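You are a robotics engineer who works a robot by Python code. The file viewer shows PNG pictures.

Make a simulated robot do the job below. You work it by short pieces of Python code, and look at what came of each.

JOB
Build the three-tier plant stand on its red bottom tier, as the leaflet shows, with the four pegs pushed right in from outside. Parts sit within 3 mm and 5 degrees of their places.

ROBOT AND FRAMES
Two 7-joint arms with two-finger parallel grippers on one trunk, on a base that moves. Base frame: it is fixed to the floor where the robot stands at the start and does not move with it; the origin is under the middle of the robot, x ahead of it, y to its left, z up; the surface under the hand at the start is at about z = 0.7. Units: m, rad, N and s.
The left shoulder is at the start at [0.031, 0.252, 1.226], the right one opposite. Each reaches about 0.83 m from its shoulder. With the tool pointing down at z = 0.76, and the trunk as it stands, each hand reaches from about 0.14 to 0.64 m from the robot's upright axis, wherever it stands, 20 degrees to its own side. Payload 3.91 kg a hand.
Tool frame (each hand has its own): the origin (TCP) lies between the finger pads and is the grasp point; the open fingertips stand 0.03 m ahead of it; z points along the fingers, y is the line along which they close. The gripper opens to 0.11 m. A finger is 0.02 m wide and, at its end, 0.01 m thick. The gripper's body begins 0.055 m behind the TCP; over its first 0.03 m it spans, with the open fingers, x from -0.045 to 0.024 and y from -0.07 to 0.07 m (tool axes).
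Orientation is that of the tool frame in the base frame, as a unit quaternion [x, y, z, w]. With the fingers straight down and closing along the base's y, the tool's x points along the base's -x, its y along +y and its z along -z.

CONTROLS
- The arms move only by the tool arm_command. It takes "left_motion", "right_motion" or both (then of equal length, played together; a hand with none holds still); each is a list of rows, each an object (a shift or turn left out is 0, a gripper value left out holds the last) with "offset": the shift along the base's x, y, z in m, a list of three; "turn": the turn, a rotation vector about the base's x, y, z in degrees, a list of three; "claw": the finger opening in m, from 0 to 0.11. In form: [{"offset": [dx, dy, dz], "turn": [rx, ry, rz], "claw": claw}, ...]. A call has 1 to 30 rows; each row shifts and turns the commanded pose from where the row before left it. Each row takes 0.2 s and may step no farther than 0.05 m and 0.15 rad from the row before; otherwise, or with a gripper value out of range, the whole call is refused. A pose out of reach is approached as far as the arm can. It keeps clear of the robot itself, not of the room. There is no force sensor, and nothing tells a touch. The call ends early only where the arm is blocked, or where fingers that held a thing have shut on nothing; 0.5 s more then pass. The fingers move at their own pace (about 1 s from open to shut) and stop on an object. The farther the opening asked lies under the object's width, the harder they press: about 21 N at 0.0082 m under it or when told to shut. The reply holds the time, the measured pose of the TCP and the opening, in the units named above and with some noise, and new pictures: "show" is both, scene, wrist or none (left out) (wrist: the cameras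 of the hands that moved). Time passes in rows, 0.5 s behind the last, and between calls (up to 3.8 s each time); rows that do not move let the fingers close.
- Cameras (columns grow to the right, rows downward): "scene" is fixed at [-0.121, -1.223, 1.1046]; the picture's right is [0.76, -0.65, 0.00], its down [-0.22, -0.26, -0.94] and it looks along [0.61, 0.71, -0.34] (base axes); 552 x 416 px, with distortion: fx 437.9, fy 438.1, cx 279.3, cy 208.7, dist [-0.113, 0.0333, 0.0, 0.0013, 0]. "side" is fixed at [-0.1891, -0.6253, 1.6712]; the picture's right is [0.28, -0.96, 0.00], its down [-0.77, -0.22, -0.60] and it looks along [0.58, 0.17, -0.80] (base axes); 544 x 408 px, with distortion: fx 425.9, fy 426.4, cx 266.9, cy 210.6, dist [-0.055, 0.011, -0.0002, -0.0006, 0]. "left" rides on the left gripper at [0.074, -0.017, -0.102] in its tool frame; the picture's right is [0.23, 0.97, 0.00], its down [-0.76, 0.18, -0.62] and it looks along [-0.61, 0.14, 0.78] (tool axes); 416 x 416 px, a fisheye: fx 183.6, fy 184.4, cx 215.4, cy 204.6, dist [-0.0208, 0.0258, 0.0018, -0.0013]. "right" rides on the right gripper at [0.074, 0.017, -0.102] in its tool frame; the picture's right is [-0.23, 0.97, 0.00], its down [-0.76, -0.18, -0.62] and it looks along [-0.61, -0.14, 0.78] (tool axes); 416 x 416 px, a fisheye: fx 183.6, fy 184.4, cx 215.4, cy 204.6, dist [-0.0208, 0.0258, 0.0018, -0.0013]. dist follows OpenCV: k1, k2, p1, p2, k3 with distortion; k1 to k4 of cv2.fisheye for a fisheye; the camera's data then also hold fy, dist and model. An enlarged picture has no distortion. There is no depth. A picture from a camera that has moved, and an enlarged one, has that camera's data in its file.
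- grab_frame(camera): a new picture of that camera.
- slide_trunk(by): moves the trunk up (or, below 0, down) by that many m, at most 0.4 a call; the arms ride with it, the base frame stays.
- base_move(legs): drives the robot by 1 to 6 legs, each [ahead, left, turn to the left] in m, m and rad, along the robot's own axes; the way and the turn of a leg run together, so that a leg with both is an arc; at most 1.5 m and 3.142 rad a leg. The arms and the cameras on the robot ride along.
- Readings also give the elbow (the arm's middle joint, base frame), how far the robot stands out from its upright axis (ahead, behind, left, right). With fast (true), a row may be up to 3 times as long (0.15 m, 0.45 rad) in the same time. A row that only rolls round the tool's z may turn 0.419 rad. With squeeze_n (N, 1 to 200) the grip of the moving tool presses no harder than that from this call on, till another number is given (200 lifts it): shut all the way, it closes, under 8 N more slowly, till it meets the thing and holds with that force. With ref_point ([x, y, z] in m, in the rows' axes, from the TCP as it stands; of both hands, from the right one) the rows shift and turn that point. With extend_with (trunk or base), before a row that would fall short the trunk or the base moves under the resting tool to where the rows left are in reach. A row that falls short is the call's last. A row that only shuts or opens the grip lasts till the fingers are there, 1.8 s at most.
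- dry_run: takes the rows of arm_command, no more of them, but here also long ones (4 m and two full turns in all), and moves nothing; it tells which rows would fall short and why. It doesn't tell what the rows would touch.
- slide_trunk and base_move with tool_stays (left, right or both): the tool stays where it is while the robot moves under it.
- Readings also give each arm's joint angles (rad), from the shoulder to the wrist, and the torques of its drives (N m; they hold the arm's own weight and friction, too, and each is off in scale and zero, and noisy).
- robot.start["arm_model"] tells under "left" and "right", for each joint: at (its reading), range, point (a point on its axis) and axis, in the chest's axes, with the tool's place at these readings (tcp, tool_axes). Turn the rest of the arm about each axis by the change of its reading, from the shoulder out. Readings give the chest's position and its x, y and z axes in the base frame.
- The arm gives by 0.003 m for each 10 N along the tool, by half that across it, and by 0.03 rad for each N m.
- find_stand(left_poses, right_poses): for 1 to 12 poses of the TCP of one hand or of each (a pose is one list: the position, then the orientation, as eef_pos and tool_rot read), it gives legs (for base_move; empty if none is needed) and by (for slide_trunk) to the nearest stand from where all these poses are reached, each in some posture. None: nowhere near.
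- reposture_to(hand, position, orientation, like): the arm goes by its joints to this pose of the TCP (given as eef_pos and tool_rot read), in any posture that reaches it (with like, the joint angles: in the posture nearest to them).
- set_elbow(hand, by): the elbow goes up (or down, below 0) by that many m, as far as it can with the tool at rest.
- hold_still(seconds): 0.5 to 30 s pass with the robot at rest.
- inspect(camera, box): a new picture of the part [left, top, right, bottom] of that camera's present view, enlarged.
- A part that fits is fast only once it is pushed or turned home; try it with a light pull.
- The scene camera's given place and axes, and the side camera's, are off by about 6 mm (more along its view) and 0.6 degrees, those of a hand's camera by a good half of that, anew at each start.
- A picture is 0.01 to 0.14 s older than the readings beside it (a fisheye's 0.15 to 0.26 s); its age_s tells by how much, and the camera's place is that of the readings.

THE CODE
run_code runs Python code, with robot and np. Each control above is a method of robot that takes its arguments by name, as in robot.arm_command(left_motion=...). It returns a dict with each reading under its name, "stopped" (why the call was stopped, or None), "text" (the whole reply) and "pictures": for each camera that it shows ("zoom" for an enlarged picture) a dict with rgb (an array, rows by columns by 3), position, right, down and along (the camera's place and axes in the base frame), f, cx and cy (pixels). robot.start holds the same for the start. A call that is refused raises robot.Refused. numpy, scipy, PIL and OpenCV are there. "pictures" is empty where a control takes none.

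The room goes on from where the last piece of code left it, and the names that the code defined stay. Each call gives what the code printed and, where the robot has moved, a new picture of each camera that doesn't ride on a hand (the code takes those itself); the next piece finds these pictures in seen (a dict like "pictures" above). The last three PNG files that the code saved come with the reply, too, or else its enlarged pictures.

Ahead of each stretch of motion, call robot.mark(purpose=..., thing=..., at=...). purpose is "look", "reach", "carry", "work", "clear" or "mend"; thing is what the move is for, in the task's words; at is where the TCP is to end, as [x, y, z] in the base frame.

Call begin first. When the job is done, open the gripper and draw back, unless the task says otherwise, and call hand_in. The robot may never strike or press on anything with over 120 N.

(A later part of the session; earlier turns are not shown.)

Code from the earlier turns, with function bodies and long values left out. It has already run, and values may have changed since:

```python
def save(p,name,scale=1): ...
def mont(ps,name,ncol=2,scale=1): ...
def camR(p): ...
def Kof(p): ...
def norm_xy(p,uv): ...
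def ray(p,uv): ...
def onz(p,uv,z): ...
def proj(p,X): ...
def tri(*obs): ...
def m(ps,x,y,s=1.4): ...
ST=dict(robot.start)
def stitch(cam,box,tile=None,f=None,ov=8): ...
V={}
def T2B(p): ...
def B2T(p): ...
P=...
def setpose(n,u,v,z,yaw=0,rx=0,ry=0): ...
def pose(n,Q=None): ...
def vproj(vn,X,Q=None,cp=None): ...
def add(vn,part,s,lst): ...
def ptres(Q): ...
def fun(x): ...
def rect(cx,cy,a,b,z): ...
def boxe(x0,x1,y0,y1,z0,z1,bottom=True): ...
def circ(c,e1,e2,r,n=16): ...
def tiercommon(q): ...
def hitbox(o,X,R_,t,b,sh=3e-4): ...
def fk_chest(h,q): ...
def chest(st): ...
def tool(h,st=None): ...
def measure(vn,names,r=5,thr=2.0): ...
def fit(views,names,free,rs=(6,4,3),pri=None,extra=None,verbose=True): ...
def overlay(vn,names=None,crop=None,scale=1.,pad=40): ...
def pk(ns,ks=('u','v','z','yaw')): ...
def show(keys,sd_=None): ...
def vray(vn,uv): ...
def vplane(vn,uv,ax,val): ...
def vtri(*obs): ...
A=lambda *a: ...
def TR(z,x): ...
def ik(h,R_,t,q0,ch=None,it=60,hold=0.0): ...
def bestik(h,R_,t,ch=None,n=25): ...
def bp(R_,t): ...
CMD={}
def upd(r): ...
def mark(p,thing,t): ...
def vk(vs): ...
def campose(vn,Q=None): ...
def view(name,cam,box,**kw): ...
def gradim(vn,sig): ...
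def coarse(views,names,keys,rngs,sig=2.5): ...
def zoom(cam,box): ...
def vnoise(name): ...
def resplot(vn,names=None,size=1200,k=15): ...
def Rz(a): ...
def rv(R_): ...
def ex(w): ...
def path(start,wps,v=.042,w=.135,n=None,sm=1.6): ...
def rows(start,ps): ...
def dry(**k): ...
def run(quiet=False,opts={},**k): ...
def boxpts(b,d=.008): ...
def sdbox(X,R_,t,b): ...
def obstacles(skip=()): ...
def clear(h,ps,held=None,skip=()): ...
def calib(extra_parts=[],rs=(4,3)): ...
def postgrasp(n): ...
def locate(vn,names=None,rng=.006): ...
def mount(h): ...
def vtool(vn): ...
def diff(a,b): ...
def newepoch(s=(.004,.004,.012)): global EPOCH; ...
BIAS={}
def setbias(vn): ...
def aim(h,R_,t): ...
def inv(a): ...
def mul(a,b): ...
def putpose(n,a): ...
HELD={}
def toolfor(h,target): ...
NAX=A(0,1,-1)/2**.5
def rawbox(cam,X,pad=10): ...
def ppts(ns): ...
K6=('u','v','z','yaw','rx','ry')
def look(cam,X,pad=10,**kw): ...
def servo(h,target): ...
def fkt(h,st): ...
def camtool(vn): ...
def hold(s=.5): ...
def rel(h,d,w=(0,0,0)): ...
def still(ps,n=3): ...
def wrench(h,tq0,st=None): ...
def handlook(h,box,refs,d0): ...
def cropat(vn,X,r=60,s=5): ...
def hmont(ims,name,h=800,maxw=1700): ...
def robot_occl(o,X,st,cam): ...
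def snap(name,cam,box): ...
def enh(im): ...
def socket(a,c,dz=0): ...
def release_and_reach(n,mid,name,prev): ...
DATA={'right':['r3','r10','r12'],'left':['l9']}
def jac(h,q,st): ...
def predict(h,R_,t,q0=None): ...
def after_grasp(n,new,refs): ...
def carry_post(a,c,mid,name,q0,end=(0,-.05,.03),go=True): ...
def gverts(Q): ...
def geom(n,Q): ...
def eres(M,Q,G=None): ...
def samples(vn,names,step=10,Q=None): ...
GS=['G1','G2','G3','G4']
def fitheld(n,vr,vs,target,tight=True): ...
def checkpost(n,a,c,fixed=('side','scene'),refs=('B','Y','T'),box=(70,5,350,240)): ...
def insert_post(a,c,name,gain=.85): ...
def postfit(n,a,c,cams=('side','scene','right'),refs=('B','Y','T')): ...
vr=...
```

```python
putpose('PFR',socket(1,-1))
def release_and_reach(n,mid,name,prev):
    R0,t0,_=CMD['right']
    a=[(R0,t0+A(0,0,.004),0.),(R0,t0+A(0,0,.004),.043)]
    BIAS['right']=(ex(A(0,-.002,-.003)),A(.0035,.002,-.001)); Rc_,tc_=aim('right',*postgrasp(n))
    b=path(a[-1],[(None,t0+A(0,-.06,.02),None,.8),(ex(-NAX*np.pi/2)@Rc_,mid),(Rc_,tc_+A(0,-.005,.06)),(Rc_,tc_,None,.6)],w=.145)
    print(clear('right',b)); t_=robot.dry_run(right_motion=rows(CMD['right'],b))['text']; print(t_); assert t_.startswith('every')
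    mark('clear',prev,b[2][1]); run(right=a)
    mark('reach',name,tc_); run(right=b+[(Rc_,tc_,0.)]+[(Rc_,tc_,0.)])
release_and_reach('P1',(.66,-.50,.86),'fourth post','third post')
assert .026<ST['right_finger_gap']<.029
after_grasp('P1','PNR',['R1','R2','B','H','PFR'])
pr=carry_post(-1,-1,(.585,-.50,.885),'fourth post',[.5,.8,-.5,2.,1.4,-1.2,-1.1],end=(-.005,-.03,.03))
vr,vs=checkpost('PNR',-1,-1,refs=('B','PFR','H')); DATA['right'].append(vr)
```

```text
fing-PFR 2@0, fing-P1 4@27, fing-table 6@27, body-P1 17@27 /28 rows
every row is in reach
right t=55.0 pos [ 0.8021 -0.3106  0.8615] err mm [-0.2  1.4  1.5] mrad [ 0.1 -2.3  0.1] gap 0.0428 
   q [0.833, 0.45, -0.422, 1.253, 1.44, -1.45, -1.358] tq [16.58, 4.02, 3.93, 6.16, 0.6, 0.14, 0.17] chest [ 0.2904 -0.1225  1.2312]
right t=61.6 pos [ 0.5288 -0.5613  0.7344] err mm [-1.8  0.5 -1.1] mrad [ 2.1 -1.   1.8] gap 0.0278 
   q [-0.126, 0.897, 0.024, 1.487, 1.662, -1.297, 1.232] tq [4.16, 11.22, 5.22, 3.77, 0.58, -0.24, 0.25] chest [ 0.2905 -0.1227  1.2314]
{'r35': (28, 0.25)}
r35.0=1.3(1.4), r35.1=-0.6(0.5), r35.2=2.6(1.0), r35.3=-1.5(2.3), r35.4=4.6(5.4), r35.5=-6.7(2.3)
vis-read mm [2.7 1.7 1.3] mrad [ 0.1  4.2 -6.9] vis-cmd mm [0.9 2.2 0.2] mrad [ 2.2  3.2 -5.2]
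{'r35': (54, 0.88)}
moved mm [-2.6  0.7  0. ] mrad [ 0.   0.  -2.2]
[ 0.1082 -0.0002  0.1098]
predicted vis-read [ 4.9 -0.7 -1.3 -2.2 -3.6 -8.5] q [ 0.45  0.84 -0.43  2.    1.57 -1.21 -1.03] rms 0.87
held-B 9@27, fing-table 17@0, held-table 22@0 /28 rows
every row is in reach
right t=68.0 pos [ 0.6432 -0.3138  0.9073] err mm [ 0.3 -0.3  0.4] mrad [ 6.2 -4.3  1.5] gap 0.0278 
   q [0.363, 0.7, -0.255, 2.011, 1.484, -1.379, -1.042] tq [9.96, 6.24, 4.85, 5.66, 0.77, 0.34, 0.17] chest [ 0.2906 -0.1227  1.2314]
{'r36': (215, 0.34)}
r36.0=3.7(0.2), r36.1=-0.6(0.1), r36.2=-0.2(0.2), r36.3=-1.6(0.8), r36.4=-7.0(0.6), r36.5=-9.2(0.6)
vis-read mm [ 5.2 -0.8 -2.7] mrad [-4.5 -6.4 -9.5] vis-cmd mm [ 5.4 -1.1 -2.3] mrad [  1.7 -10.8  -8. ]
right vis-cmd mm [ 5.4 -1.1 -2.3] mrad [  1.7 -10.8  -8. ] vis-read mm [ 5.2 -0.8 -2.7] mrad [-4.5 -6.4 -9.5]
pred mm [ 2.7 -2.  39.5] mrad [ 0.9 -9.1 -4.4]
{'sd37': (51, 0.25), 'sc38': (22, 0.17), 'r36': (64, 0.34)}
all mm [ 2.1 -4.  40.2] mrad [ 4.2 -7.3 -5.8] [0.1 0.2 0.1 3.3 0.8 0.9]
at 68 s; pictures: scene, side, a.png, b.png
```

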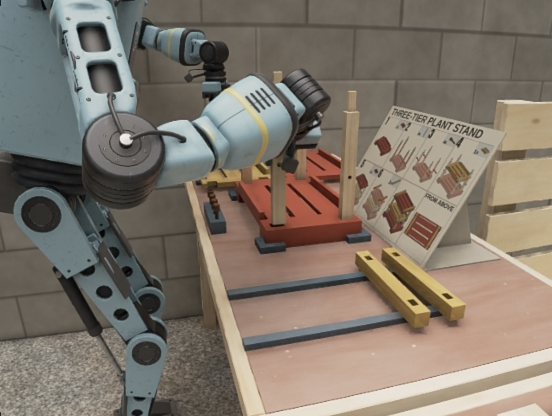

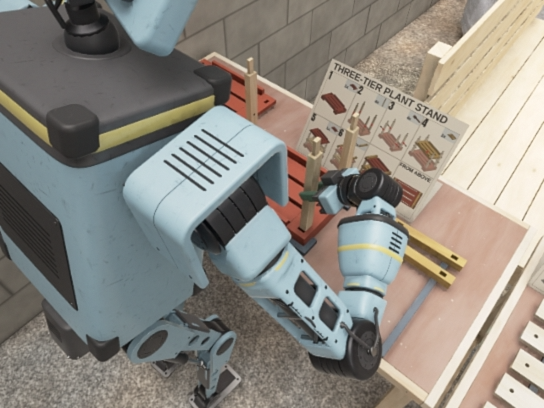

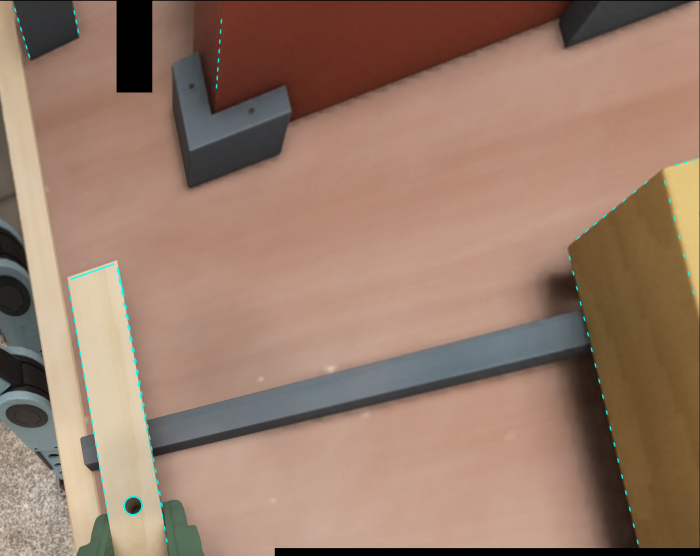

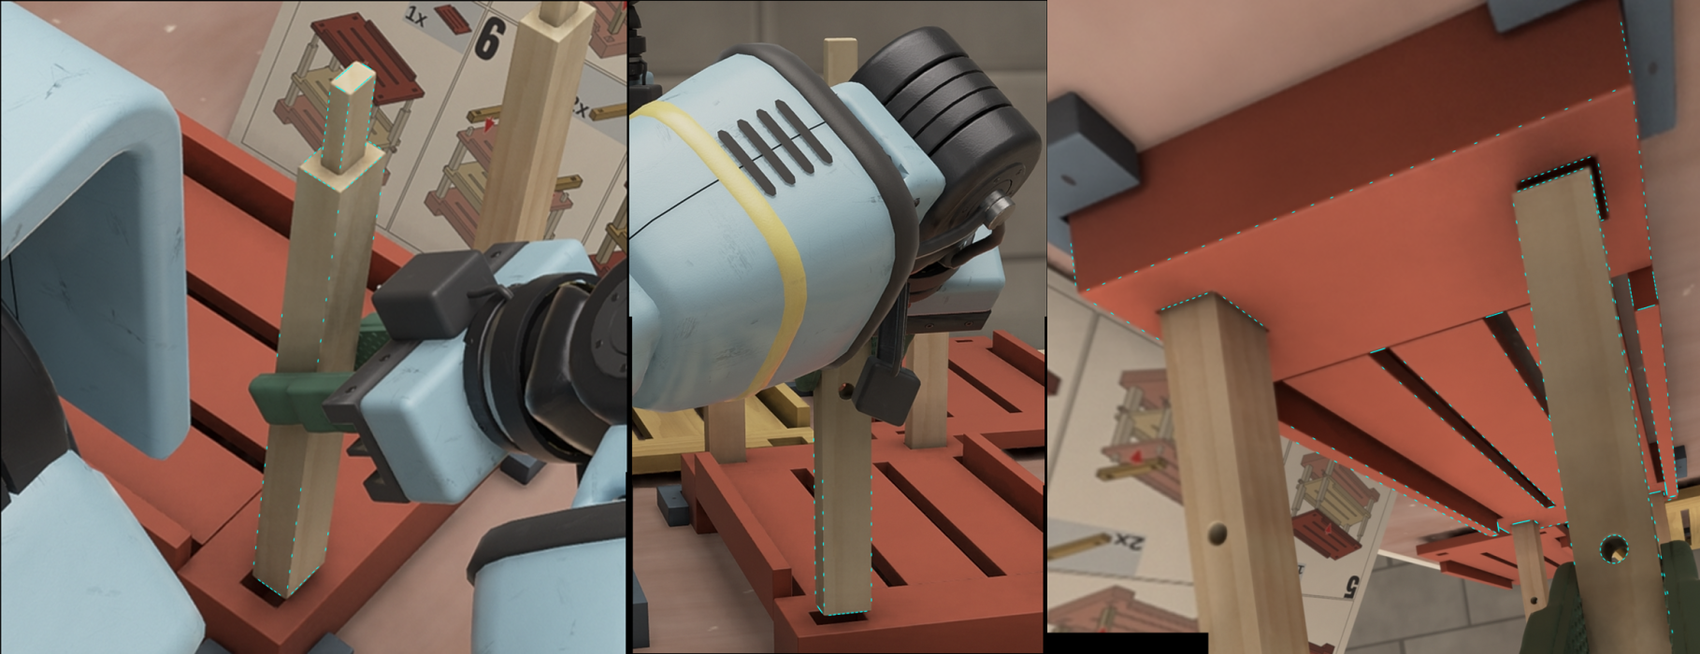

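```python
DATA['right'].remove('r35')
def insert_post(a,c,name,gain=.9):
    n=HELD['right'][0]; tq0=list(ST['right_joint torques']); e0=tool('right')[1]-CMD['right'][1]
    d=socket(a,c)[1]-pose(n)[1]; R0,t0,_=CMD['right']; hgt=-d[2]; dR=ex(.7*rv(socket(a,c)[0]@pose(n)[0].T)); arm=R0@HELD['right'][2]
    R0=dR@R0; t1=t0+A(d[0]*gain,d[1]*gain,d[2])+arm-dR@arm
    zs=[hgt-.0015,.0365,.0345,.032,.0285]
    run(right=still([(R0,t1+A(0,0,z),0.) for z in zs],1)); de=tool('right')[1]-CMD['right'][1]-e0; print('lag',de*1000,wrench('right',tq0))
    if de[2]>.0022: print('CAUGHT?'); return False
    run(right=still(path(CMD['right'],[(R0,t1+A(0,0,-.006),None,.25)],sm=1),2)); print('lag',(tool('right')[1]-CMD['right'][1]-e0)*1000,wrench('right',tq0))
    return True
if insert_post(-1,-1,'fourth post'): postfit('PNR',-1,-1,('scene','side'))
else: vr,vs=checkpost('PNR',-1,-1,refs=('B','PFR','H'))
```

```text
right t=69.4 pos [ 0.6422 -0.3093  0.8948] err mm [ 0.3  0.2 -0.4] mrad [ 0.4 -1.4  3.7] gap 0.0278 
   q [0.361, 0.686, -0.281, 1.99, 1.463, -1.37, -1.056] tq [9.43, 6.0, 4.79, 5.8, 0.64, 0.34, 0.15] chest [ 0.2906 -0.1227  1.2314]
lag [ 0.0572  0.4404 -0.787 ] (array([-1.7,  0.1, -0.3]), array([-0.07, -0.27, -0.29]))
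right t=70.9 pos [ 0.6436 -0.3104  0.867 ] err mm [ 1.7 -1.   6.3] mrad [ 8.6 -3.6  2. ] gap 0.0278 
   q [0.34, 0.667, -0.298, 1.92, 1.454, -1.339, -1.136] tq [4.97, 7.29, 1.54, 1.35, -1.64, -0.38, 0.05] chest [ 0.2887 -0.1228  1.232 ]
lag [ 1.4623 -0.6667  5.913 ] (array([  0.2,   1. , -16.2]), array([-0.29, -0.3 , -0.17]))
{'sc39': (9, 0.17), 'sd40': (42, 0.17)}
PNR mm [ 0.2 -0.1  1. ] mrad [ 5.7 -1.7 -0.8]
at 71 s; pictures: scene, side, b.png
```

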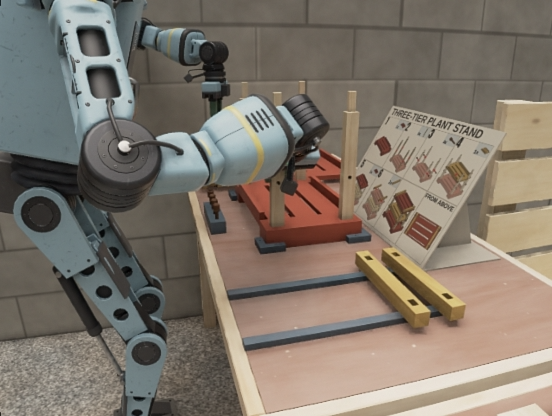

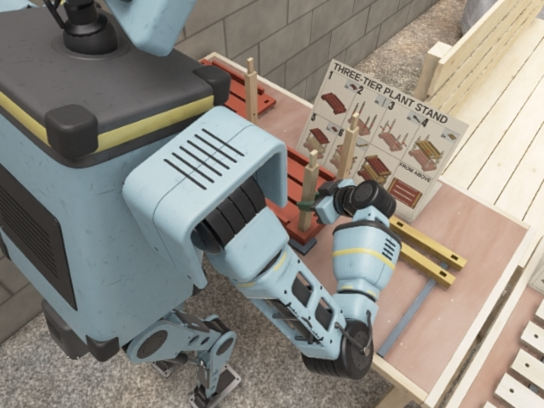

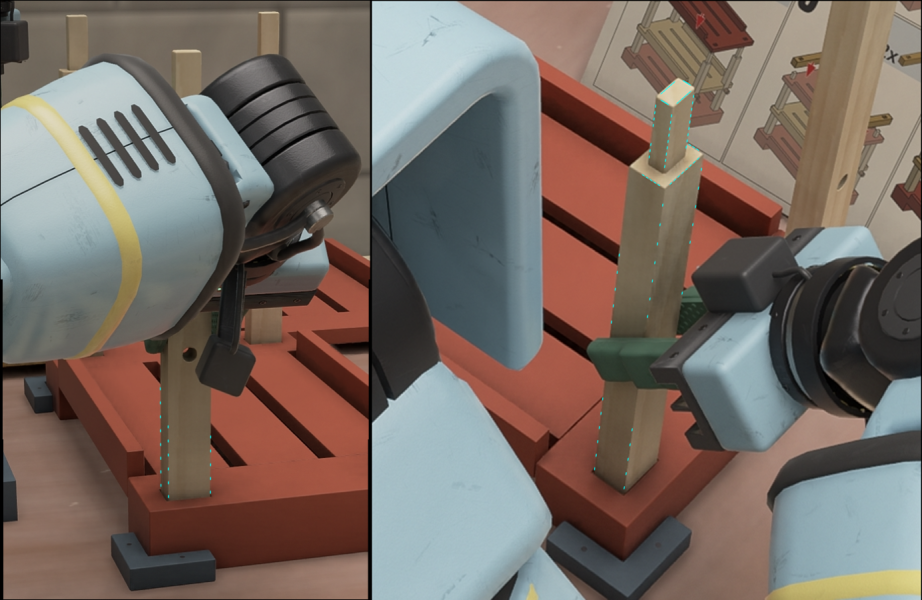

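```python
putpose('PNR',socket(-1,-1))
def armclear(h,ps,q=None,skip=()):
    q=np.array(ST[h+'_joint angles'] if q is None else q); res={}; ob=obstacles(skip); qs=[]
    for i,(R_,t,g) in enumerate(ps):
        q,e,pts=ik(h,R_,t,q); qs.append(q)
        for k,a,b,r in[('upper',pts[1],pts[3],.07),('fore',pts[3],pts[5],.07)]:
            X=a+(b-a)*np.linspace(0,1,15)[:,None]
            for n,Rb,tb_,bx in ob:
                d=sdbox(X,Rb,tb_,bx).min()-r
                if d<res.get((k,n),(.05,))[0]: res[(k,n)]=(d,i)
    qs=np.array(qs); print('  q end',q.round(2),'min',qs.min(0).round(2),'max',qs.max(0).round(2),'elbow',pts[3].round(2),', '.join('%s-%s %.0f@%d'%(*k,d*1000,i) for k,(d,i) in res.items())); return q
BETA=np.radians(20); Rpeg=TR((np.sin(BETA),0,-np.cos(BETA)),(-1,0,0))
def peggrasp(n):
    R_=Rz(P['B.yaw'])@Rpeg; return R_,pose(n)[1]+A(0,0,-.01)-R_@A(.002,0,.024)
def hole(n,out=0.):
    "peg pose (origin on top of the head) when it stands out by 'out' from right in"
    c=1 if n[2]=='L' else -1; R_,t=pose(n); Rp=R_@Rz(np.pi)
    return Rp@ex(A(-c*np.pi/2,0,0)),t+Rp@A(0,c*(.01+P['hh']+out),P['ph'])
R0,t0,_=CMD['right']; Rg,tg=peggrasp('G4'); Hn=mul(inv((Rg,tg)),(Rz(P['B.yaw']),pose('G4')[1]))
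a=[(R0,t0+A(0,0,.004),0.),(R0,t0+A(0,0,.004),.043)]
Rm=ex(rv(Rg@R0.T)*.6)@R0
b=path(a[-1],[(None,t0+A(0,-.055,.012),None,.8),(Rm,(.535,-.335,.855),.027),(Rg,tg+A(0,0,.05)),(Rg,tg+A(0,0,.028),None,.4)],w=.145)
print(clear('right',b)); q=armclear('right',b); r=robot.dry_run(right_motion=rows(CMD['right'],b)); print(r)
c=path(b[-1],[(Rg,tg,None,.3)]); print(clear('right',c)); q=armclear('right',c,q)
for pn in('PFR','PNR'):
    R1,t1=mul(hole(pn,.055),inv(Hn)); R2,t2=mul(hole(pn,0),inv(Hn)); Rm=ex(rv(R1@Rg.T)*.6)@Rg
    d=path((Rg,tg,.016),[(None,tg+A(0,0,.05),None,.5),(Rm,(.55,-.39,.83)),(R1,t1+A(-.03,-.03,0)),(R1,t1),(R2,t2)],w=.145)
    print(pn,t1,clear('right',d,('G4',*Hn),['G4'])); armclear('right',d,q); print(robot.dry_run(right_motion=rows(CMD['right'],b[1::2]+[c[-1]]+d[1::2]+[d[-1]]))['text'])
```

```text
fing-PNR 2@0, fing-G3 11@15, fing-G4 11@15, body-PNR 25@0 /16 rows
  q end [-0.11 -0.04 -0.66  2.21 -0.46 -1.61  0.5 ] min [-0.22 -0.05 -0.67  1.9  -0.46 -1.67 -1.2 ] max [ 0.33  0.78 -0.1   2.5   1.53 -1.14  0.5 ] elbow [ 0.21 -0.34  0.91] 
{'stopped': None, 'text': 'every row is in reach', 'every row is in reach': '', 'pictures': {}}
fing-G3 5@1, fing-G4 5@1, fing-holder 16@3, fing-H 19@3 /4 rows
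  q end [-0.12 -0.02 -0.65  2.13 -0.44 -1.52  0.54] min [-0.12 -0.04 -0.66  2.13 -0.45 -1.6   0.51] max [-0.11 -0.02 -0.65  2.2  -0.44 -1.52  0.54] elbow [ 0.21 -0.35  0.91] 
PFR [ 0.8004 -0.3983  0.8414] held-holder -16@0, held-H -13@0, held-PFR -9@18, fing-PFR 2@18, held-table 7@0, fing-G3 10@0, held-G3 20@0, held-PNR 21@11, fing-holder 23@0 /19 rows
  q end [ 0.61  0.23  0.11  0.99  1.78 -1.43 -0.21] min [-0.28 -0.05 -0.67  0.91 -0.46 -1.66 -0.24] max [ 0.64  0.39  0.28  2.41  1.85 -1.27  0.53] elbow [ 0.45 -0.45  0.93] fore-R1 37@17
every row is in reach
PNR [ 0.6401 -0.3964  0.8414] held-holder -16@0, held-H -13@0, held-PNR -9@17, fing-PNR 2@17, held-table 7@0, fing-G3 10@0, held-G3 20@0, fing-holder 23@0 /18 rows
  q end [ 0.08  0.23  0.2   1.6   1.85 -1.39 -0.11] min [-0.28 -0.05 -0.67  1.52 -0.46 -1.66 -0.16] max [ 0.08  0.37  0.33  2.41  1.96 -1.27  0.53] elbow [ 0.28 -0.46  0.9 ] 
every row is in reach
at 71 s; pictures: scene, side
```

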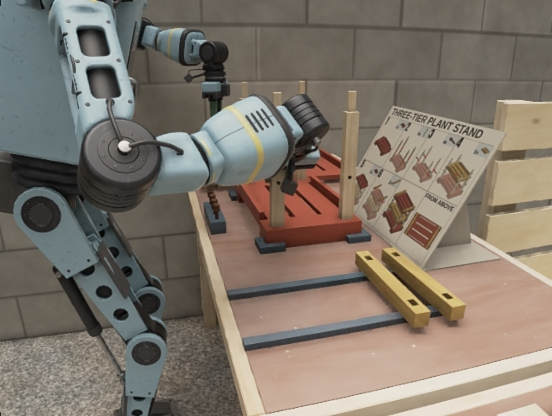

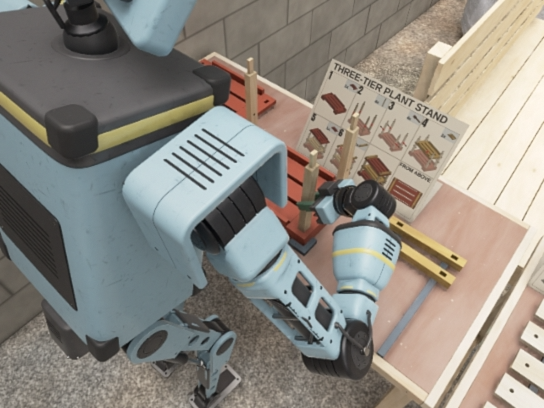

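```python
d=predict('right',Rg,tg,[0.1,.2,-.7,2.2,0,-1.6,.5]); BIAS['right']=(ex(d[3:]+A(.002,-.002,.001)),d[:3]+A(0,.0005,0)); Rc_,tc_=aim('right',Rg,tg)
Rm=ex(rv(Rc_@R0.T)*.6)@R0
b=path(a[-1],[(None,t0+A(0,-.055,.006),None,.8),(Rm,(.535,-.34,.828),.027),(Rc_,tc_+A(0,0,.045)),(Rc_,tc_+A(0,0,.026),None,.35)],w=.145)
print(clear('right',b)); q=armclear('right',b); t_=robot.dry_run(right_motion=rows(CMD['right'],b))['text']; assert t_.startswith('every')
mark('clear','fourth post',b[2][1]); run(right=a)
mark('reach','first peg',tc_); run(right=still(b)); print(B2T(ST['right_elbow']))
mont([robot.grab_frame(camera=c)['pictures'][c] for c in('left','right')],'a.png',scale=1.5)
```

```text
predicted vis-read [ 6.5 -0.6 -2.  -3.4 -2.6 -8.3] q [ 0.    0.12 -0.77  2.13 -0.34 -1.6   0.72] rms 0.64
fing-PNR 2@0, fing-G3 12@15, fing-G4 12@15, body-PNR 25@0 /16 rows
  q end [-0.17 -0.09 -0.64  2.22 -0.49 -1.58  0.44] min [-0.25 -0.09 -0.64  1.89 -0.49 -1.63 -1.21] max [ 0.33  0.77 -0.11  2.44  1.52 -1.11  0.44] elbow [ 0.19 -0.33  0.92] 
right t=71.7 pos [ 0.6426 -0.3093  0.8654] err mm [0.7 0.1 0.7] mrad [-0.2  1.1  4.8] gap 0.0426 
   q [0.342, 0.667, -0.304, 1.923, 1.443, -1.339, -1.129] tq [9.33, 6.46, 4.36, 5.95, 0.56, 0.22, 0.2] chest [ 0.2908 -0.1234  1.2306]
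right t=76.3 pos [ 0.5202 -0.188   0.8088] err mm [-0.8 -2.2  0.7] mrad [-3.3 -4.2  1.8] gap 0.0264 
   q [0.138, 0.227, -0.922, 2.229, -0.255, -1.759, 0.878] tq [3.45, -2.42, -0.59, 6.87, -0.16, 0.16, 0.14] chest [ 0.2909 -0.1236  1.2307]
[ 0.2862 -0.4263  0.8958]
at 76 s; pictures: scene, side, a.png
```

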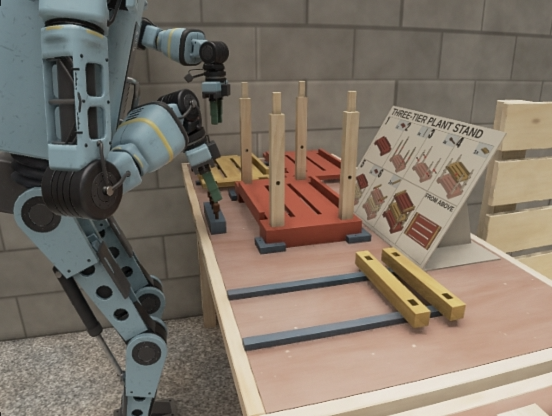

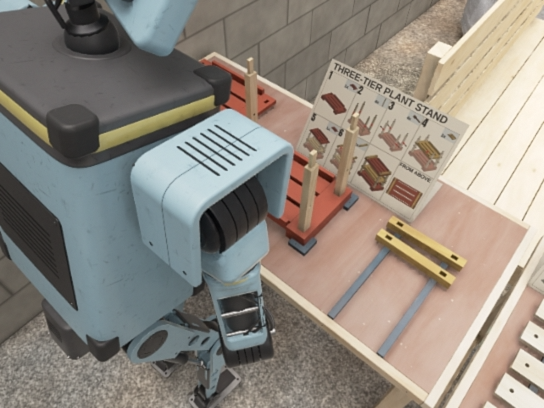

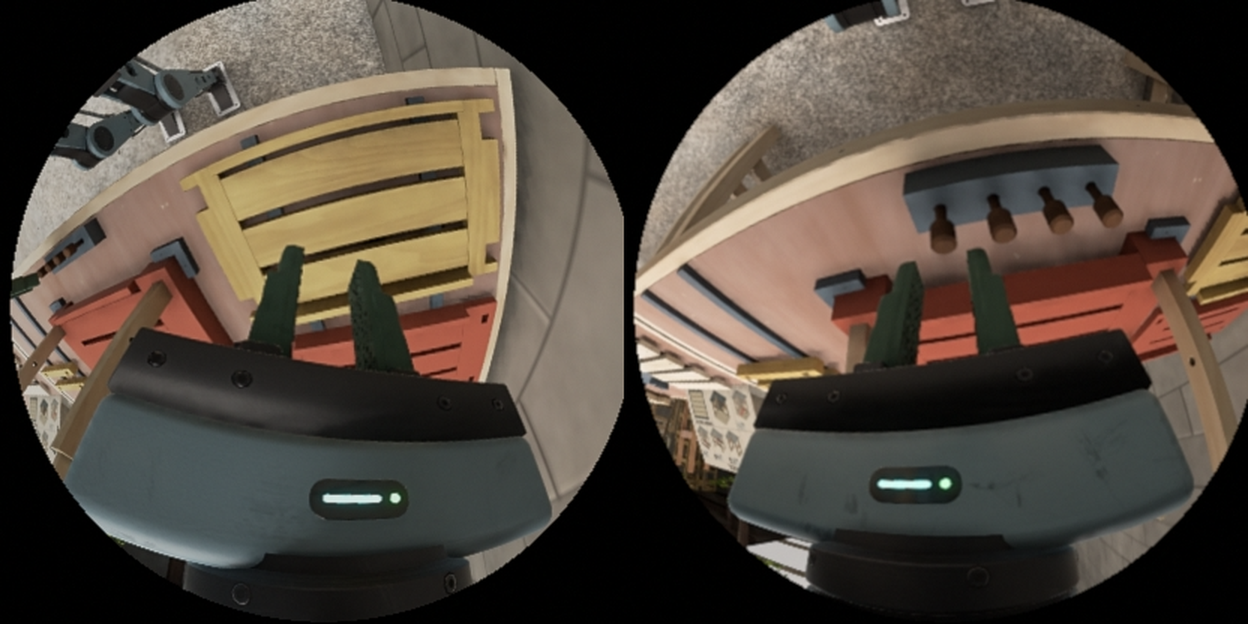

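```python
POSTS=['PFL','PNL','PFR','PNR']; SK=dict(PFL=(1,1),PNL=(-1,1),PFR=(1,-1),PNR=(-1,-1))
vs=[look(cm,ppts(POSTS+['B']+(GS if cm=='scene' else [])),12) for cm in('scene','side')]; VPOST=list(vs)
old=pose('B'); fit(vs,['B'],pk(['B'],('u','v','yaw'))); print('B moved',diff(pose('B'),old))
def fitposts(vs,ns=POSTS,rs=(6,4,3),zfree=True):
    for n in ns:
        R_,t=socket(*SK[n]); pri={n+'.yaw':(P['B.yaw']+np.pi,.004),n+'.u':(t[0],.0003),n+'.v':(t[1],.0003)}; P[n+'.yaw']=P['B.yaw']+np.pi
        if not zfree: pri[n+'.z']=(P[n+'.z'],.0001)
        sd_=fit(vs,[n],pk([n],K6),rs=rs,pri=pri); print(n,diff(pose(n),(R_,t)),(np.array(list(sd_.values()))*1000).round(1))
fitposts(vs)
vr=handlook('right',[120,80,385,240],['B','H']+GS,(.005,0,-.002)); setbias(vr); DATA['right'].append(vr)
print('to grasp',diff(vtool(vr),peggrasp('G4')))
hmont([overlay(v,POSTS+['B']+GS,scale=1000) for v in vs],'a.png',1000); save(overlay(vr,['B','H']+GS,crop=True,scale=1200),'b.png')
```

```text
{'sc41': (135, 0.22), 'sd42': (44, 0.13)}
B moved mm [-0.1 -0.1  0. ] mrad [ 0.   0.  -0.6]
{'sc41': (78, 0.16), 'sd42': (62, 0.29)}
PFL mm [0.1 0.1 0.3] mrad [-3.2  1.1  0.5] [0.2 0.3 0.2 3.8 1.7 1.3]
{'sc41': (78, 0.29)}
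PNL mm [ 0.1 -0.   0.6] mrad [3.8 0.9 0.2] [ 0.2  0.3  0.7  3.9 21.9  4.4]
{'sc41': (87, 0.23), 'sd42': (74, 0.36)}
PFR mm [ 0.2 -0.   0.6] mrad [-0.7  1.  -0.1] [0.2 0.2 0.2 3.7 1.2 1.1]
{'sc41': (89, 0.24), 'sd42': (66, 0.26)}
PNR mm [ 0.  -0.   0.3] mrad [ 1.6 -0.3  0.2] [0.2 0.2 0.2 3.7 1.2 0.9]
{'r43': (422, 0.15)}
r43.0=5.2(0.1), r43.1=0.4(0.2), r43.2=-1.1(0.2), r43.3=-3.9(0.7), r43.4=-0.6(1.0), r43.5=-4.8(0.7)
vis-read mm [ 5.9  0.9 -1.5] mrad [-4.4  1.7 -7.6] vis-cmd mm [ 5.1 -1.3 -0.8] mrad [-7.7 -2.5 -5.8]
right vis-cmd mm [ 5.1 -1.3 -0.8] mrad [-7.7 -2.5 -5.8] vis-read mm [ 5.9  0.9 -1.5] mrad [-4.4  1.7 -7.6]
to grasp mm [-1.4 -1.2 27.2] mrad [-6.4  2.2  2.2]
at 76 s; pictures: a.png, b.png
```

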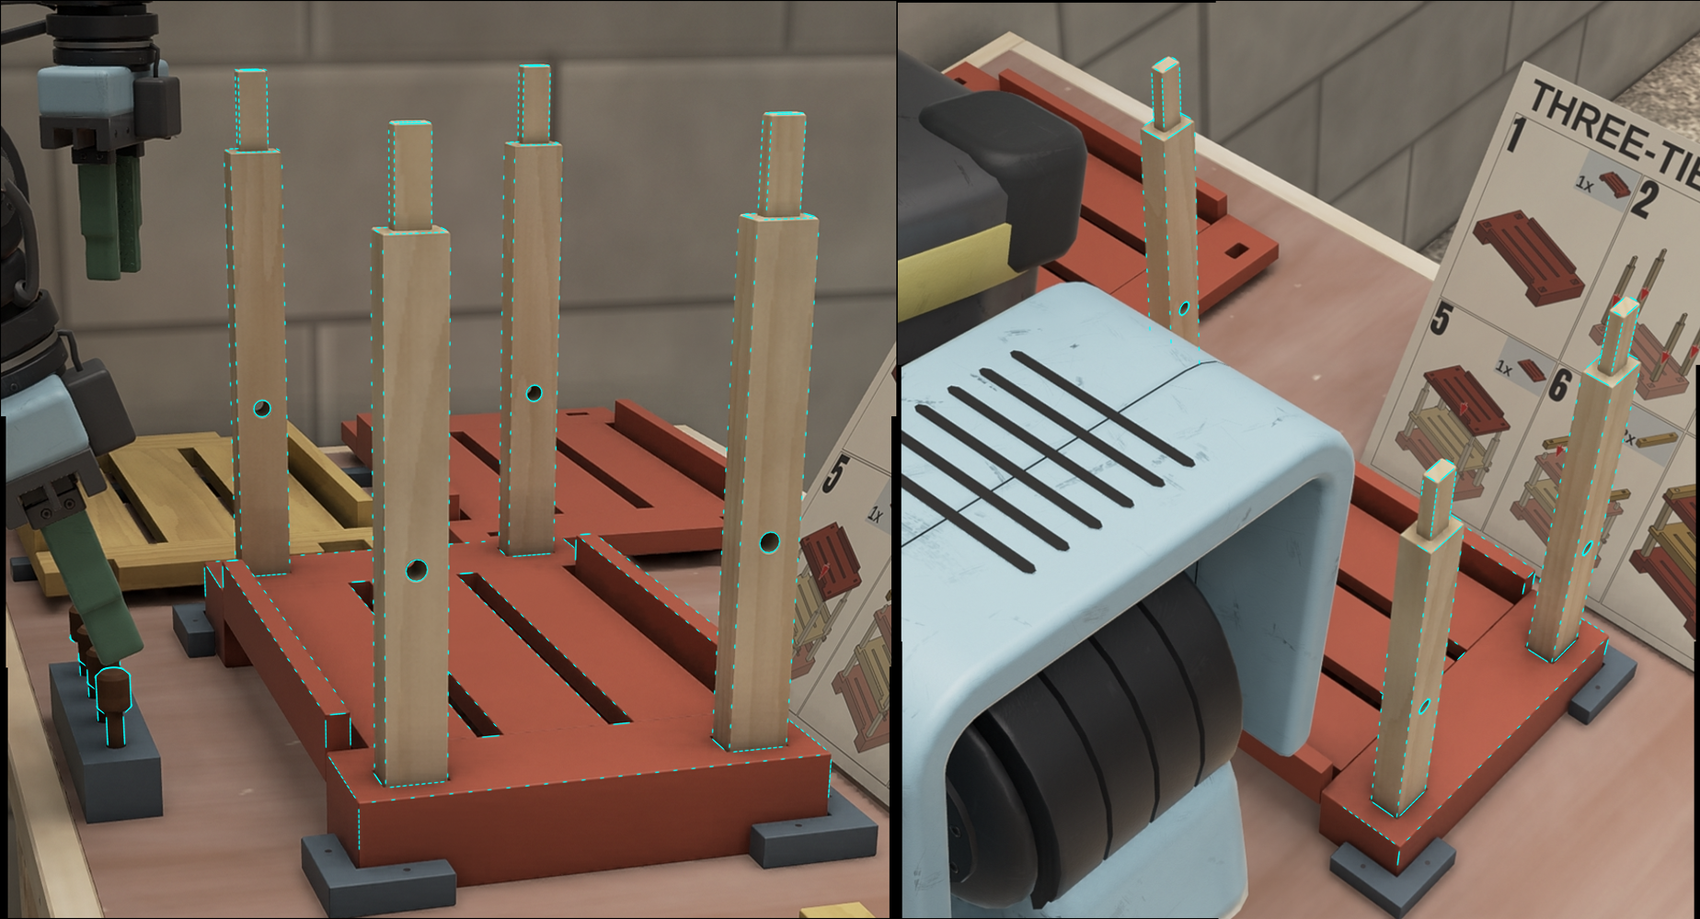

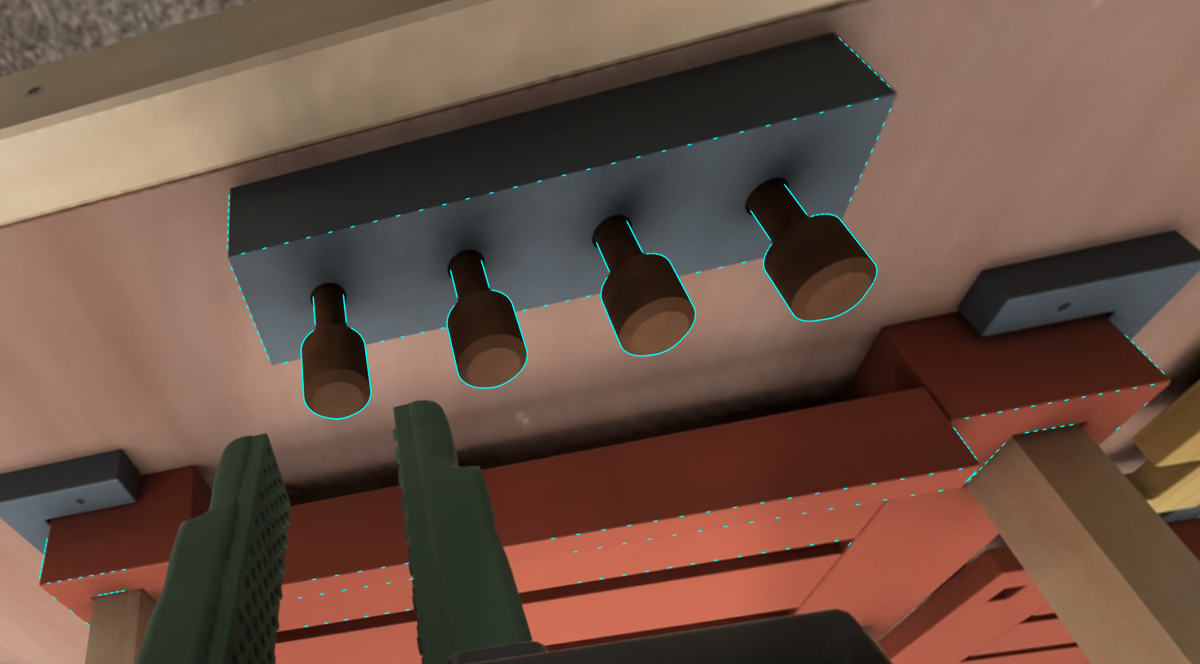

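```python
P['PNL.rx']=0.
def grasp_peg(h,n,name):
    Rc_,tc_=aim(h,*peggrasp(n)); c=path(CMD[h],[(Rc_,tc_+A(0,0,.015),None,.3),(Rc_,tc_,None,.25)],sm=1)
    mark('reach',name,tc_); run(**{h:c+[(Rc_,tc_,0.)]*2})
def peg_inhand(h,n,box,refs):
    vr=handlook(h,box,refs,CMD[h][1]+BIAS[h][1]-tool(h)[1]); old=pose(n); setbias(vr); print('grasp err',diff(vtool(vr),peggrasp(n)))
    vs=[look('scene',ppts([n]),10)]
    sd_=fit([vr]+vs,[n],pk([n],('u','v','z','rx','ry')),rs=(8,5,3,2),pri={n+'.z':(P[n+'.z'],.0003)}); print('moved',diff(pose(n),old),(np.array(list(sd_.values()))*1000).round(1))
    P[n+'.yaw']=0.; HELD[h]=(n,*mul(inv(vtool(vr)),pose(n))); print(HELD[h][2],HELD[h][1][:,2])
    hmont([overlay(v,[n],crop=True,pad=70,scale=600) for v in [vr]+vs],'a.png',600); return vr
grasp_peg('right','G4','first peg')
vr=peg_inhand('right','G4',[120,80,385,240],['B','H','G1','G2','G3'])
```

```text
right t=78.2 pos [ 0.5214 -0.1855  0.781 ] err mm [-0.9 -0.9  0.1] mrad [-2.7 -4.9  2.8] gap 0.0145 
   q [0.119, 0.239, -0.918, 2.149, -0.257, -1.653, 0.902] tq [3.98, -4.02, -1.09, 7.09, -0.1, 0.25, 0.15] chest [ 0.291  -0.1237  1.2307]
{'r44': (348, 0.23)}
r44.0=4.3(0.2), r44.1=0.1(0.1), r44.2=-2.2(0.2), r44.3=-1.0(0.7), r44.4=-2.0(1.3), r44.5=-4.7(0.7)
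vis-read mm [ 5.6  0.5 -3.1] mrad [-3.8  1.4 -5.9] vis-cmd mm [ 4.7 -0.4 -2.9] mrad [-6.4 -3.4 -3.1]
right vis-cmd mm [ 4.7 -0.4 -2.9] mrad [-6.4 -3.4 -3.1] vis-read mm [ 5.6  0.5 -3.1] mrad [-3.8  1.4 -5.9]
grasp err mm [-0.4  0.9 -2.1] mrad [ 1.3 -0.9  2.7]
{'r44': (45, 0.13), 'sc45': (18, 0.12)}
moved mm [0. 1. 0.] mrad [-3.3  0.7  0. ] [ 0.5  0.2  0.3  7.8 19. ]
[-0.0026  0.0001  0.0128] [-0.3435  0.0047 -0.9391]
at 78 s; pictures: scene, side, a.png
```

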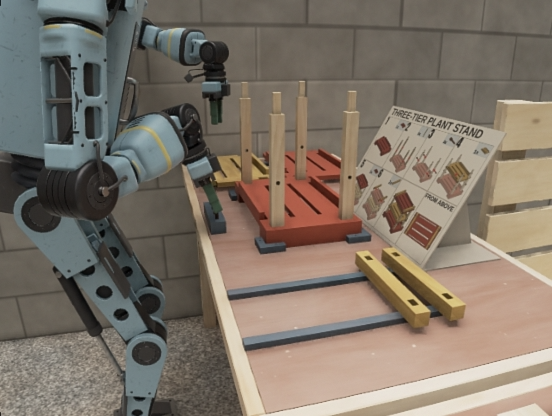

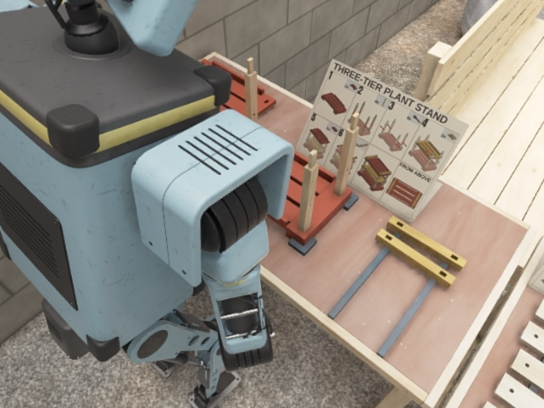

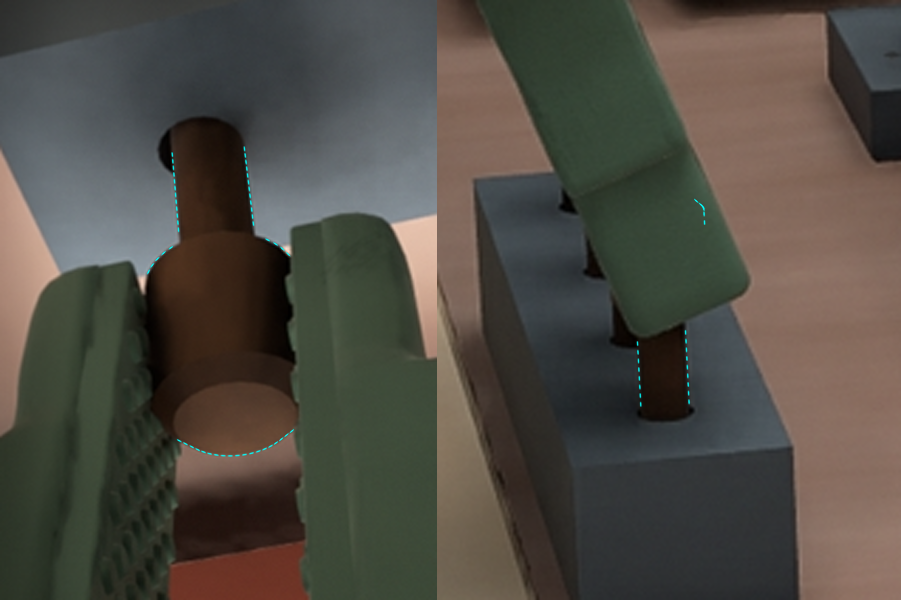

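```python
_ro1=robot_occl
def robot_occl(o,X,st,cam):
    if st is not None:
        st=dict(st)
        for h in('left','right'):
            if 'off_'+h in st: st[h+'_eef_pos']=A(*st[h+'_eef_pos'])+T2B(st['off_'+h])
    return _ro1(o,X,st,cam)
def setbias(vn):
    h=V[vn]['cam']; R_,t=vtool(vn); BIAS[h]=(R_@CMD[h][0].T,t-CMD[h][1]); ST['off_'+h]=t-tool(h)[1]
def pegtarget(h,pn,out):
    Rh,th_=hole(pn,out); return Rh@Rz(-P['B.yaw']),th_
def carry_peg(h,pn,name,q0,err=(0,0,0,0,0,0)):
    s=1 if h=='left' else -1; R0,t0,_=CMD[h]; R1,t1=toolfor(h,pegtarget(h,pn,P['gl']-P['hh']+.008)); d=predict(h,R1,t1,q0)+A(*err)
    BIAS[h]=(ex(d[3:]),d[:3]); R1,t1=aim(h,R1,t1); Rm=ex(rv(R1@R0.T)*.62)@R0
    pr=path(CMD[h],[(None,t0+A(0,0,.05),None,.35),(Rm,(.545,P['B.v']+s*.26,.83)),(R1,t1+A(-.012,s*.024,0)),(R1,t1+A(0,s*.014,0),None,.5),(R1,t1,None,.22)],w=.145)
    print(clear(h,pr,HELD[h],[HELD[h][0]])); armclear(h,pr); t_=dry(**{h:pr}); assert t_.startswith('every'),t_
    mark('carry',name,toolfor(h,pegtarget(h,pn,0))[1]); run(**{h:still(pr)}); print('elbow',B2T(ST[h+'_elbow']))
carry_peg('right','PFR','first peg',[.7,.3,0,1,1.8,-1.4,-.2])
mont([robot.grab_frame(camera=c)['pictures'][c] for c in('left','right')],'a.png',scale=1.5)
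```

```text
predicted vis-read [ 3.8 -1.6 -0.9 -3.  -4.6 -7. ] q [ 0.64  0.34  0.07  0.89  1.89 -1.48 -0.25] rms 0.63
held-holder -14@0, held-H -12@0, held-PFR 7@19, held-table 8@0, fing-G3 17@0, held-G3 19@0, held-PNR 21@12, fing-holder 22@0, fing-H 24@0 /20 rows
  q end [ 0.66  0.52 -0.33  0.92  2.3  -1.31 -0.34] min [-0.33  0.21 -0.92  0.89 -0.26 -1.81 -0.35] max [ 0.66  1.07 -0.15  2.43  2.32 -0.53  0.9 ] elbow [ 0.45 -0.53  0.96] fore-R1 38@19
right t=83.2 pos [ 0.7965 -0.3948  0.8411] err mm [ 0.2 -1.2 -1.7] mrad [-4.  -4.2 -4.6] gap 0.0145 
   q [0.648, 0.48, -0.243, 0.908, 2.211, -1.342, -0.321] tq [14.14, 6.95, 2.96, 5.86, 0.94, -0.46, 0.16] chest [ 0.2909 -0.1236  1.2307]
elbow [ 0.4473 -0.5215  0.9592]
at 83 s; pictures: scene, side, a.png
```

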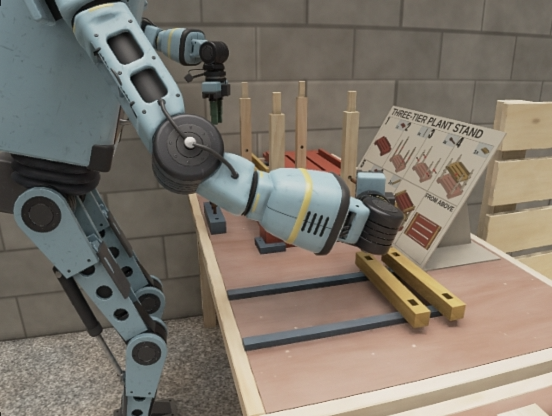

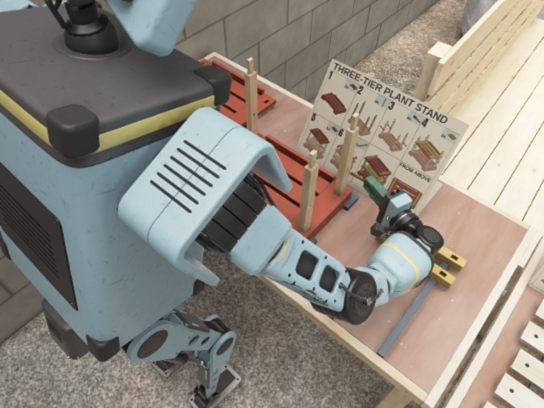

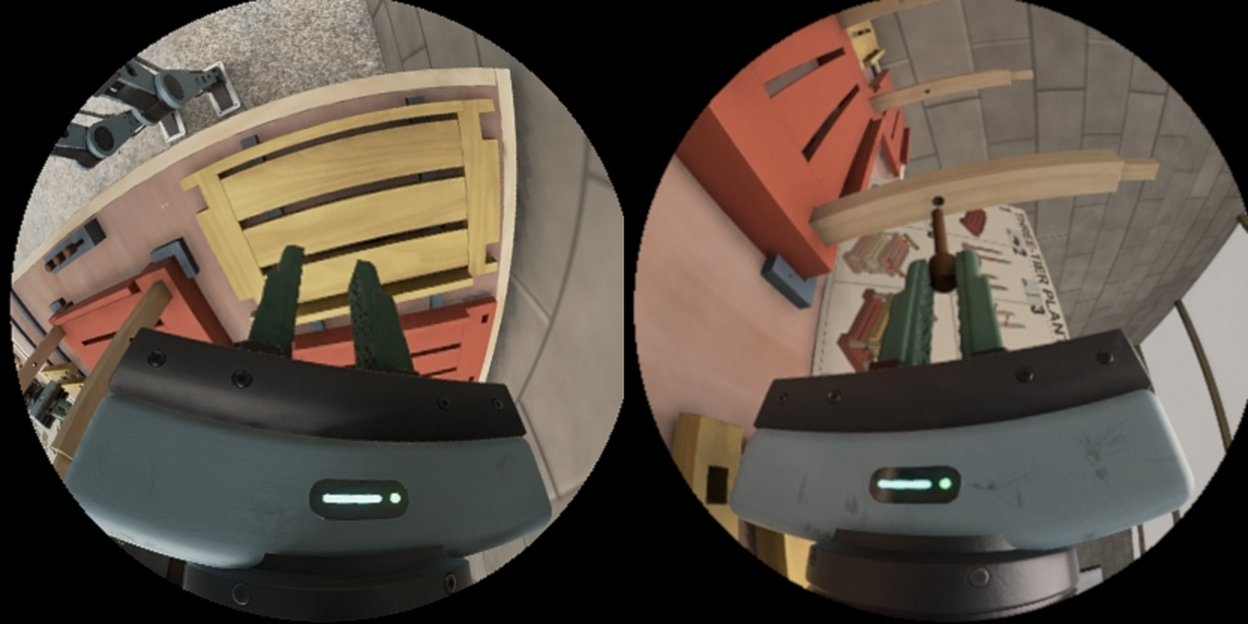

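```python
def pegerr(n,pn):
    Rh,th_=hole(pn,0); R_,t=pose(n); tip=t-R_[:,2]*P['gl']; face=th_-Rh[:,2]*P['hh']; Rb=pose('B')[0]
    return 'tip-hole mm %s head-home mm %s tilt mrad %s'%((((tip-face)@Rb)*1000).round(1),(((t-th_)@Rb)*1000).round(1),(np.cross(Rh[:,2],R_[:,2])*1000).round(1))
def checkpeg(h,pn,cams,refs,box,extra=[]):
    n=HELD[h][0]; putpose(n,mul((BIAS[h][0]@CMD[h][0],CMD[h][1]+BIAS[h][1]),HELD[h][1:]))
    vr=handlook(h,box,refs,CMD[h][1]+BIAS[h][1]-tool(h)[1]); setbias(vr)
    putpose(n,mul(vtool(vr),HELD[h][1:])); print('pred',pegerr(n,pn))
    vs=[look(cm,np.r_[ppts([n]),[hole(pn,-.04)[1]]],12) for cm in cams]
    pri={n+'.yaw':(P[n+'.yaw'],.02),n+'.rx':(P[n+'.rx'],.008),**{k:(P[k],.001) for k in pk([n],'uvz')}}
    ks=pk([n],('u','v','z','yaw','rx'))+extra
    sd_=fit([vr]+vs,[n],ks,rs=(10,6,4,3,2),pri=pri); print('fit ',pegerr(n,pn),(np.array(list(sd_.values()))*1000).round(1)); show(extra)
    HELD[h]=(n,*mul(inv(vtool(vr)),pose(n))); print('in hand',HELD[h][2],HELD[h][1][:,2])
    ims=[]
    for v in [vr]+vs:
        uv=vproj(v,np.r_[ppts([n]),[hole(pn,-.04)[1]]]); ims.append(overlay(v,[n,pn],crop=[*(uv.min(0)-70),*(uv.max(0)+70)],scale=800))
    hmont(ims,'b.png',800); return vr,vs
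vr,vs=checkpeg('right','PFR',['side'],['B','PFR','PFL'],[70,35,360,210],['gl','gc']); DATA['right'].append(vr)
```

```text
{'r46': (270, 0.3)}
r46.0=0.7(0.1), r46.1=-0.9(0.1), r46.2=-0.3(0.2), r46.3=-5.4(0.5), r46.4=-5.6(0.3), r46.5=-11.4(0.3)
vis-read mm [ 3.  -0.8  0.3] mrad [-4.1 -4.1 -8.4] vis-cmd mm [ 3.2 -2.  -1.5] mrad [ -8.1  -8.3 -13. ]
pred tip-hole mm [-0.1 -8.4 -0.9] head-home mm [ -0.5 -54.5  -0.5] tilt mrad [-5.1  0.1 -6. ]
{'r46': (120, 0.13), 'sd47': (70, 0.19)}
fit  tip-hole mm [-0.5 -7.4 -1.2] head-home mm [ -0.7 -54.1  -0.5] tilt mrad [-9.2  0.1 -2.9] [0.4 0.2 0.1 7.5 2.6 0.4 0.2]
gl=66.7, gc=5.5
in hand [-0.0023  0.0001  0.0131] [-0.3464  0.0087 -0.9381]
at 83 s; pictures: b.png
```

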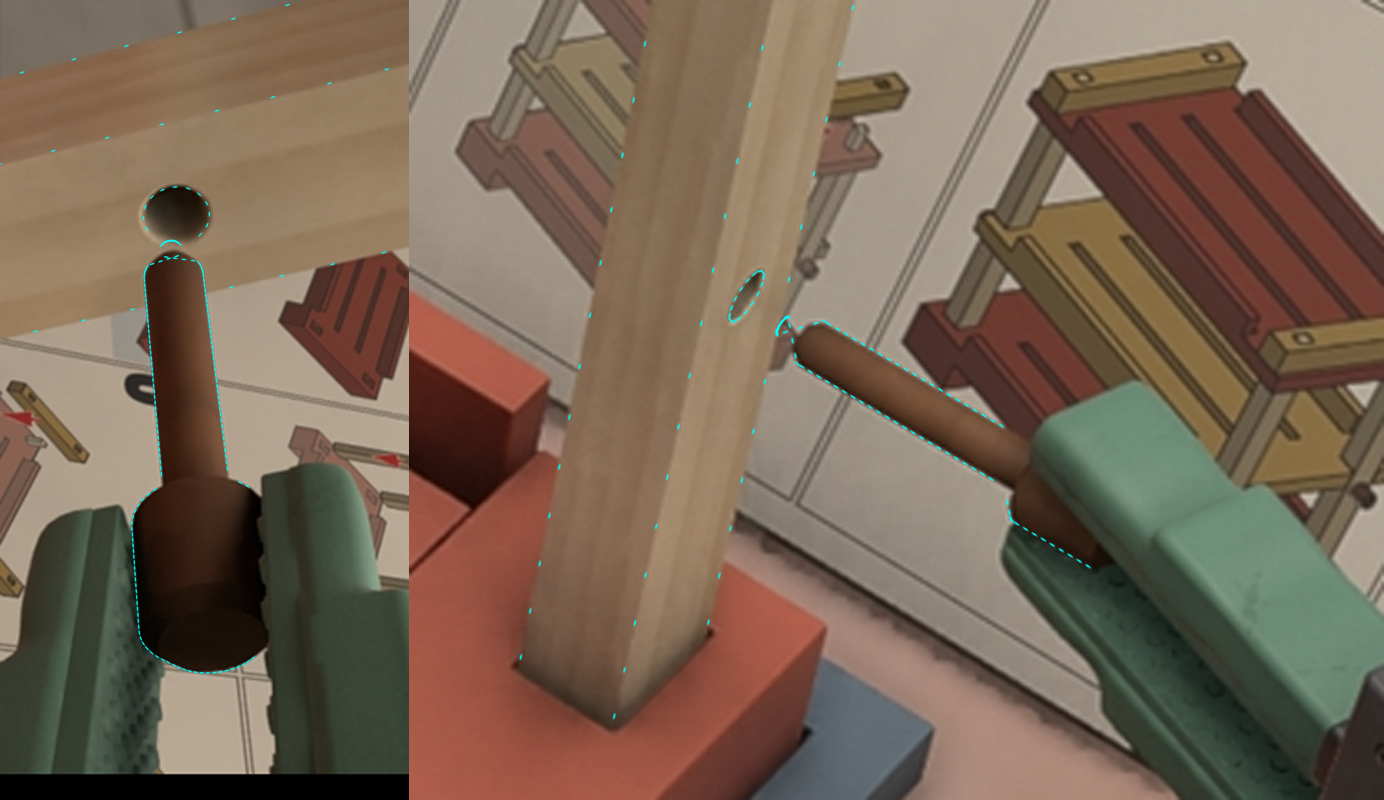

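```python
P.update(gl=.063,gc=.0015); n='G4'
sd_=fit([vr]+vs,[n],pk([n],('u','v','z','yaw','rx'))+['gl','gc','sr'],rs=(4,3,2),pri={'gc':(.0015,.0003),n+'.rx':(P[n+'.rx'],.008)}); show(['gl','gc','sr'],sd_); print(pegerr(n,'PFR'))
HELD['right']=(n,*mul(inv(vtool(vr)),pose(n)))
ims=[]
for v in [vr]+vs:
    uv=vproj(v,hole('PFR',-.016)[1])[0]; ims.append(overlay(v,[n,'PFR'],crop=[*(uv-55),*(uv+55)],scale=600)); ims.append(cropat(v,hole('PFR',-.016)[1],55,5.45)[0])
mont(ims,'b.png')
```

```text
{'r46': (120, 0.14), 'sd47': (68, 0.15)}
gl=62.8(0.4), gc=1.6(0.3), sr=4.0(0.0)
tip-hole mm [ -0.6 -11.3  -1.1] head-home mm [ -0.7 -54.1  -0.5] tilt mrad [-9.5  0.1 -1.8]
at 83 s; pictures: b.png
```

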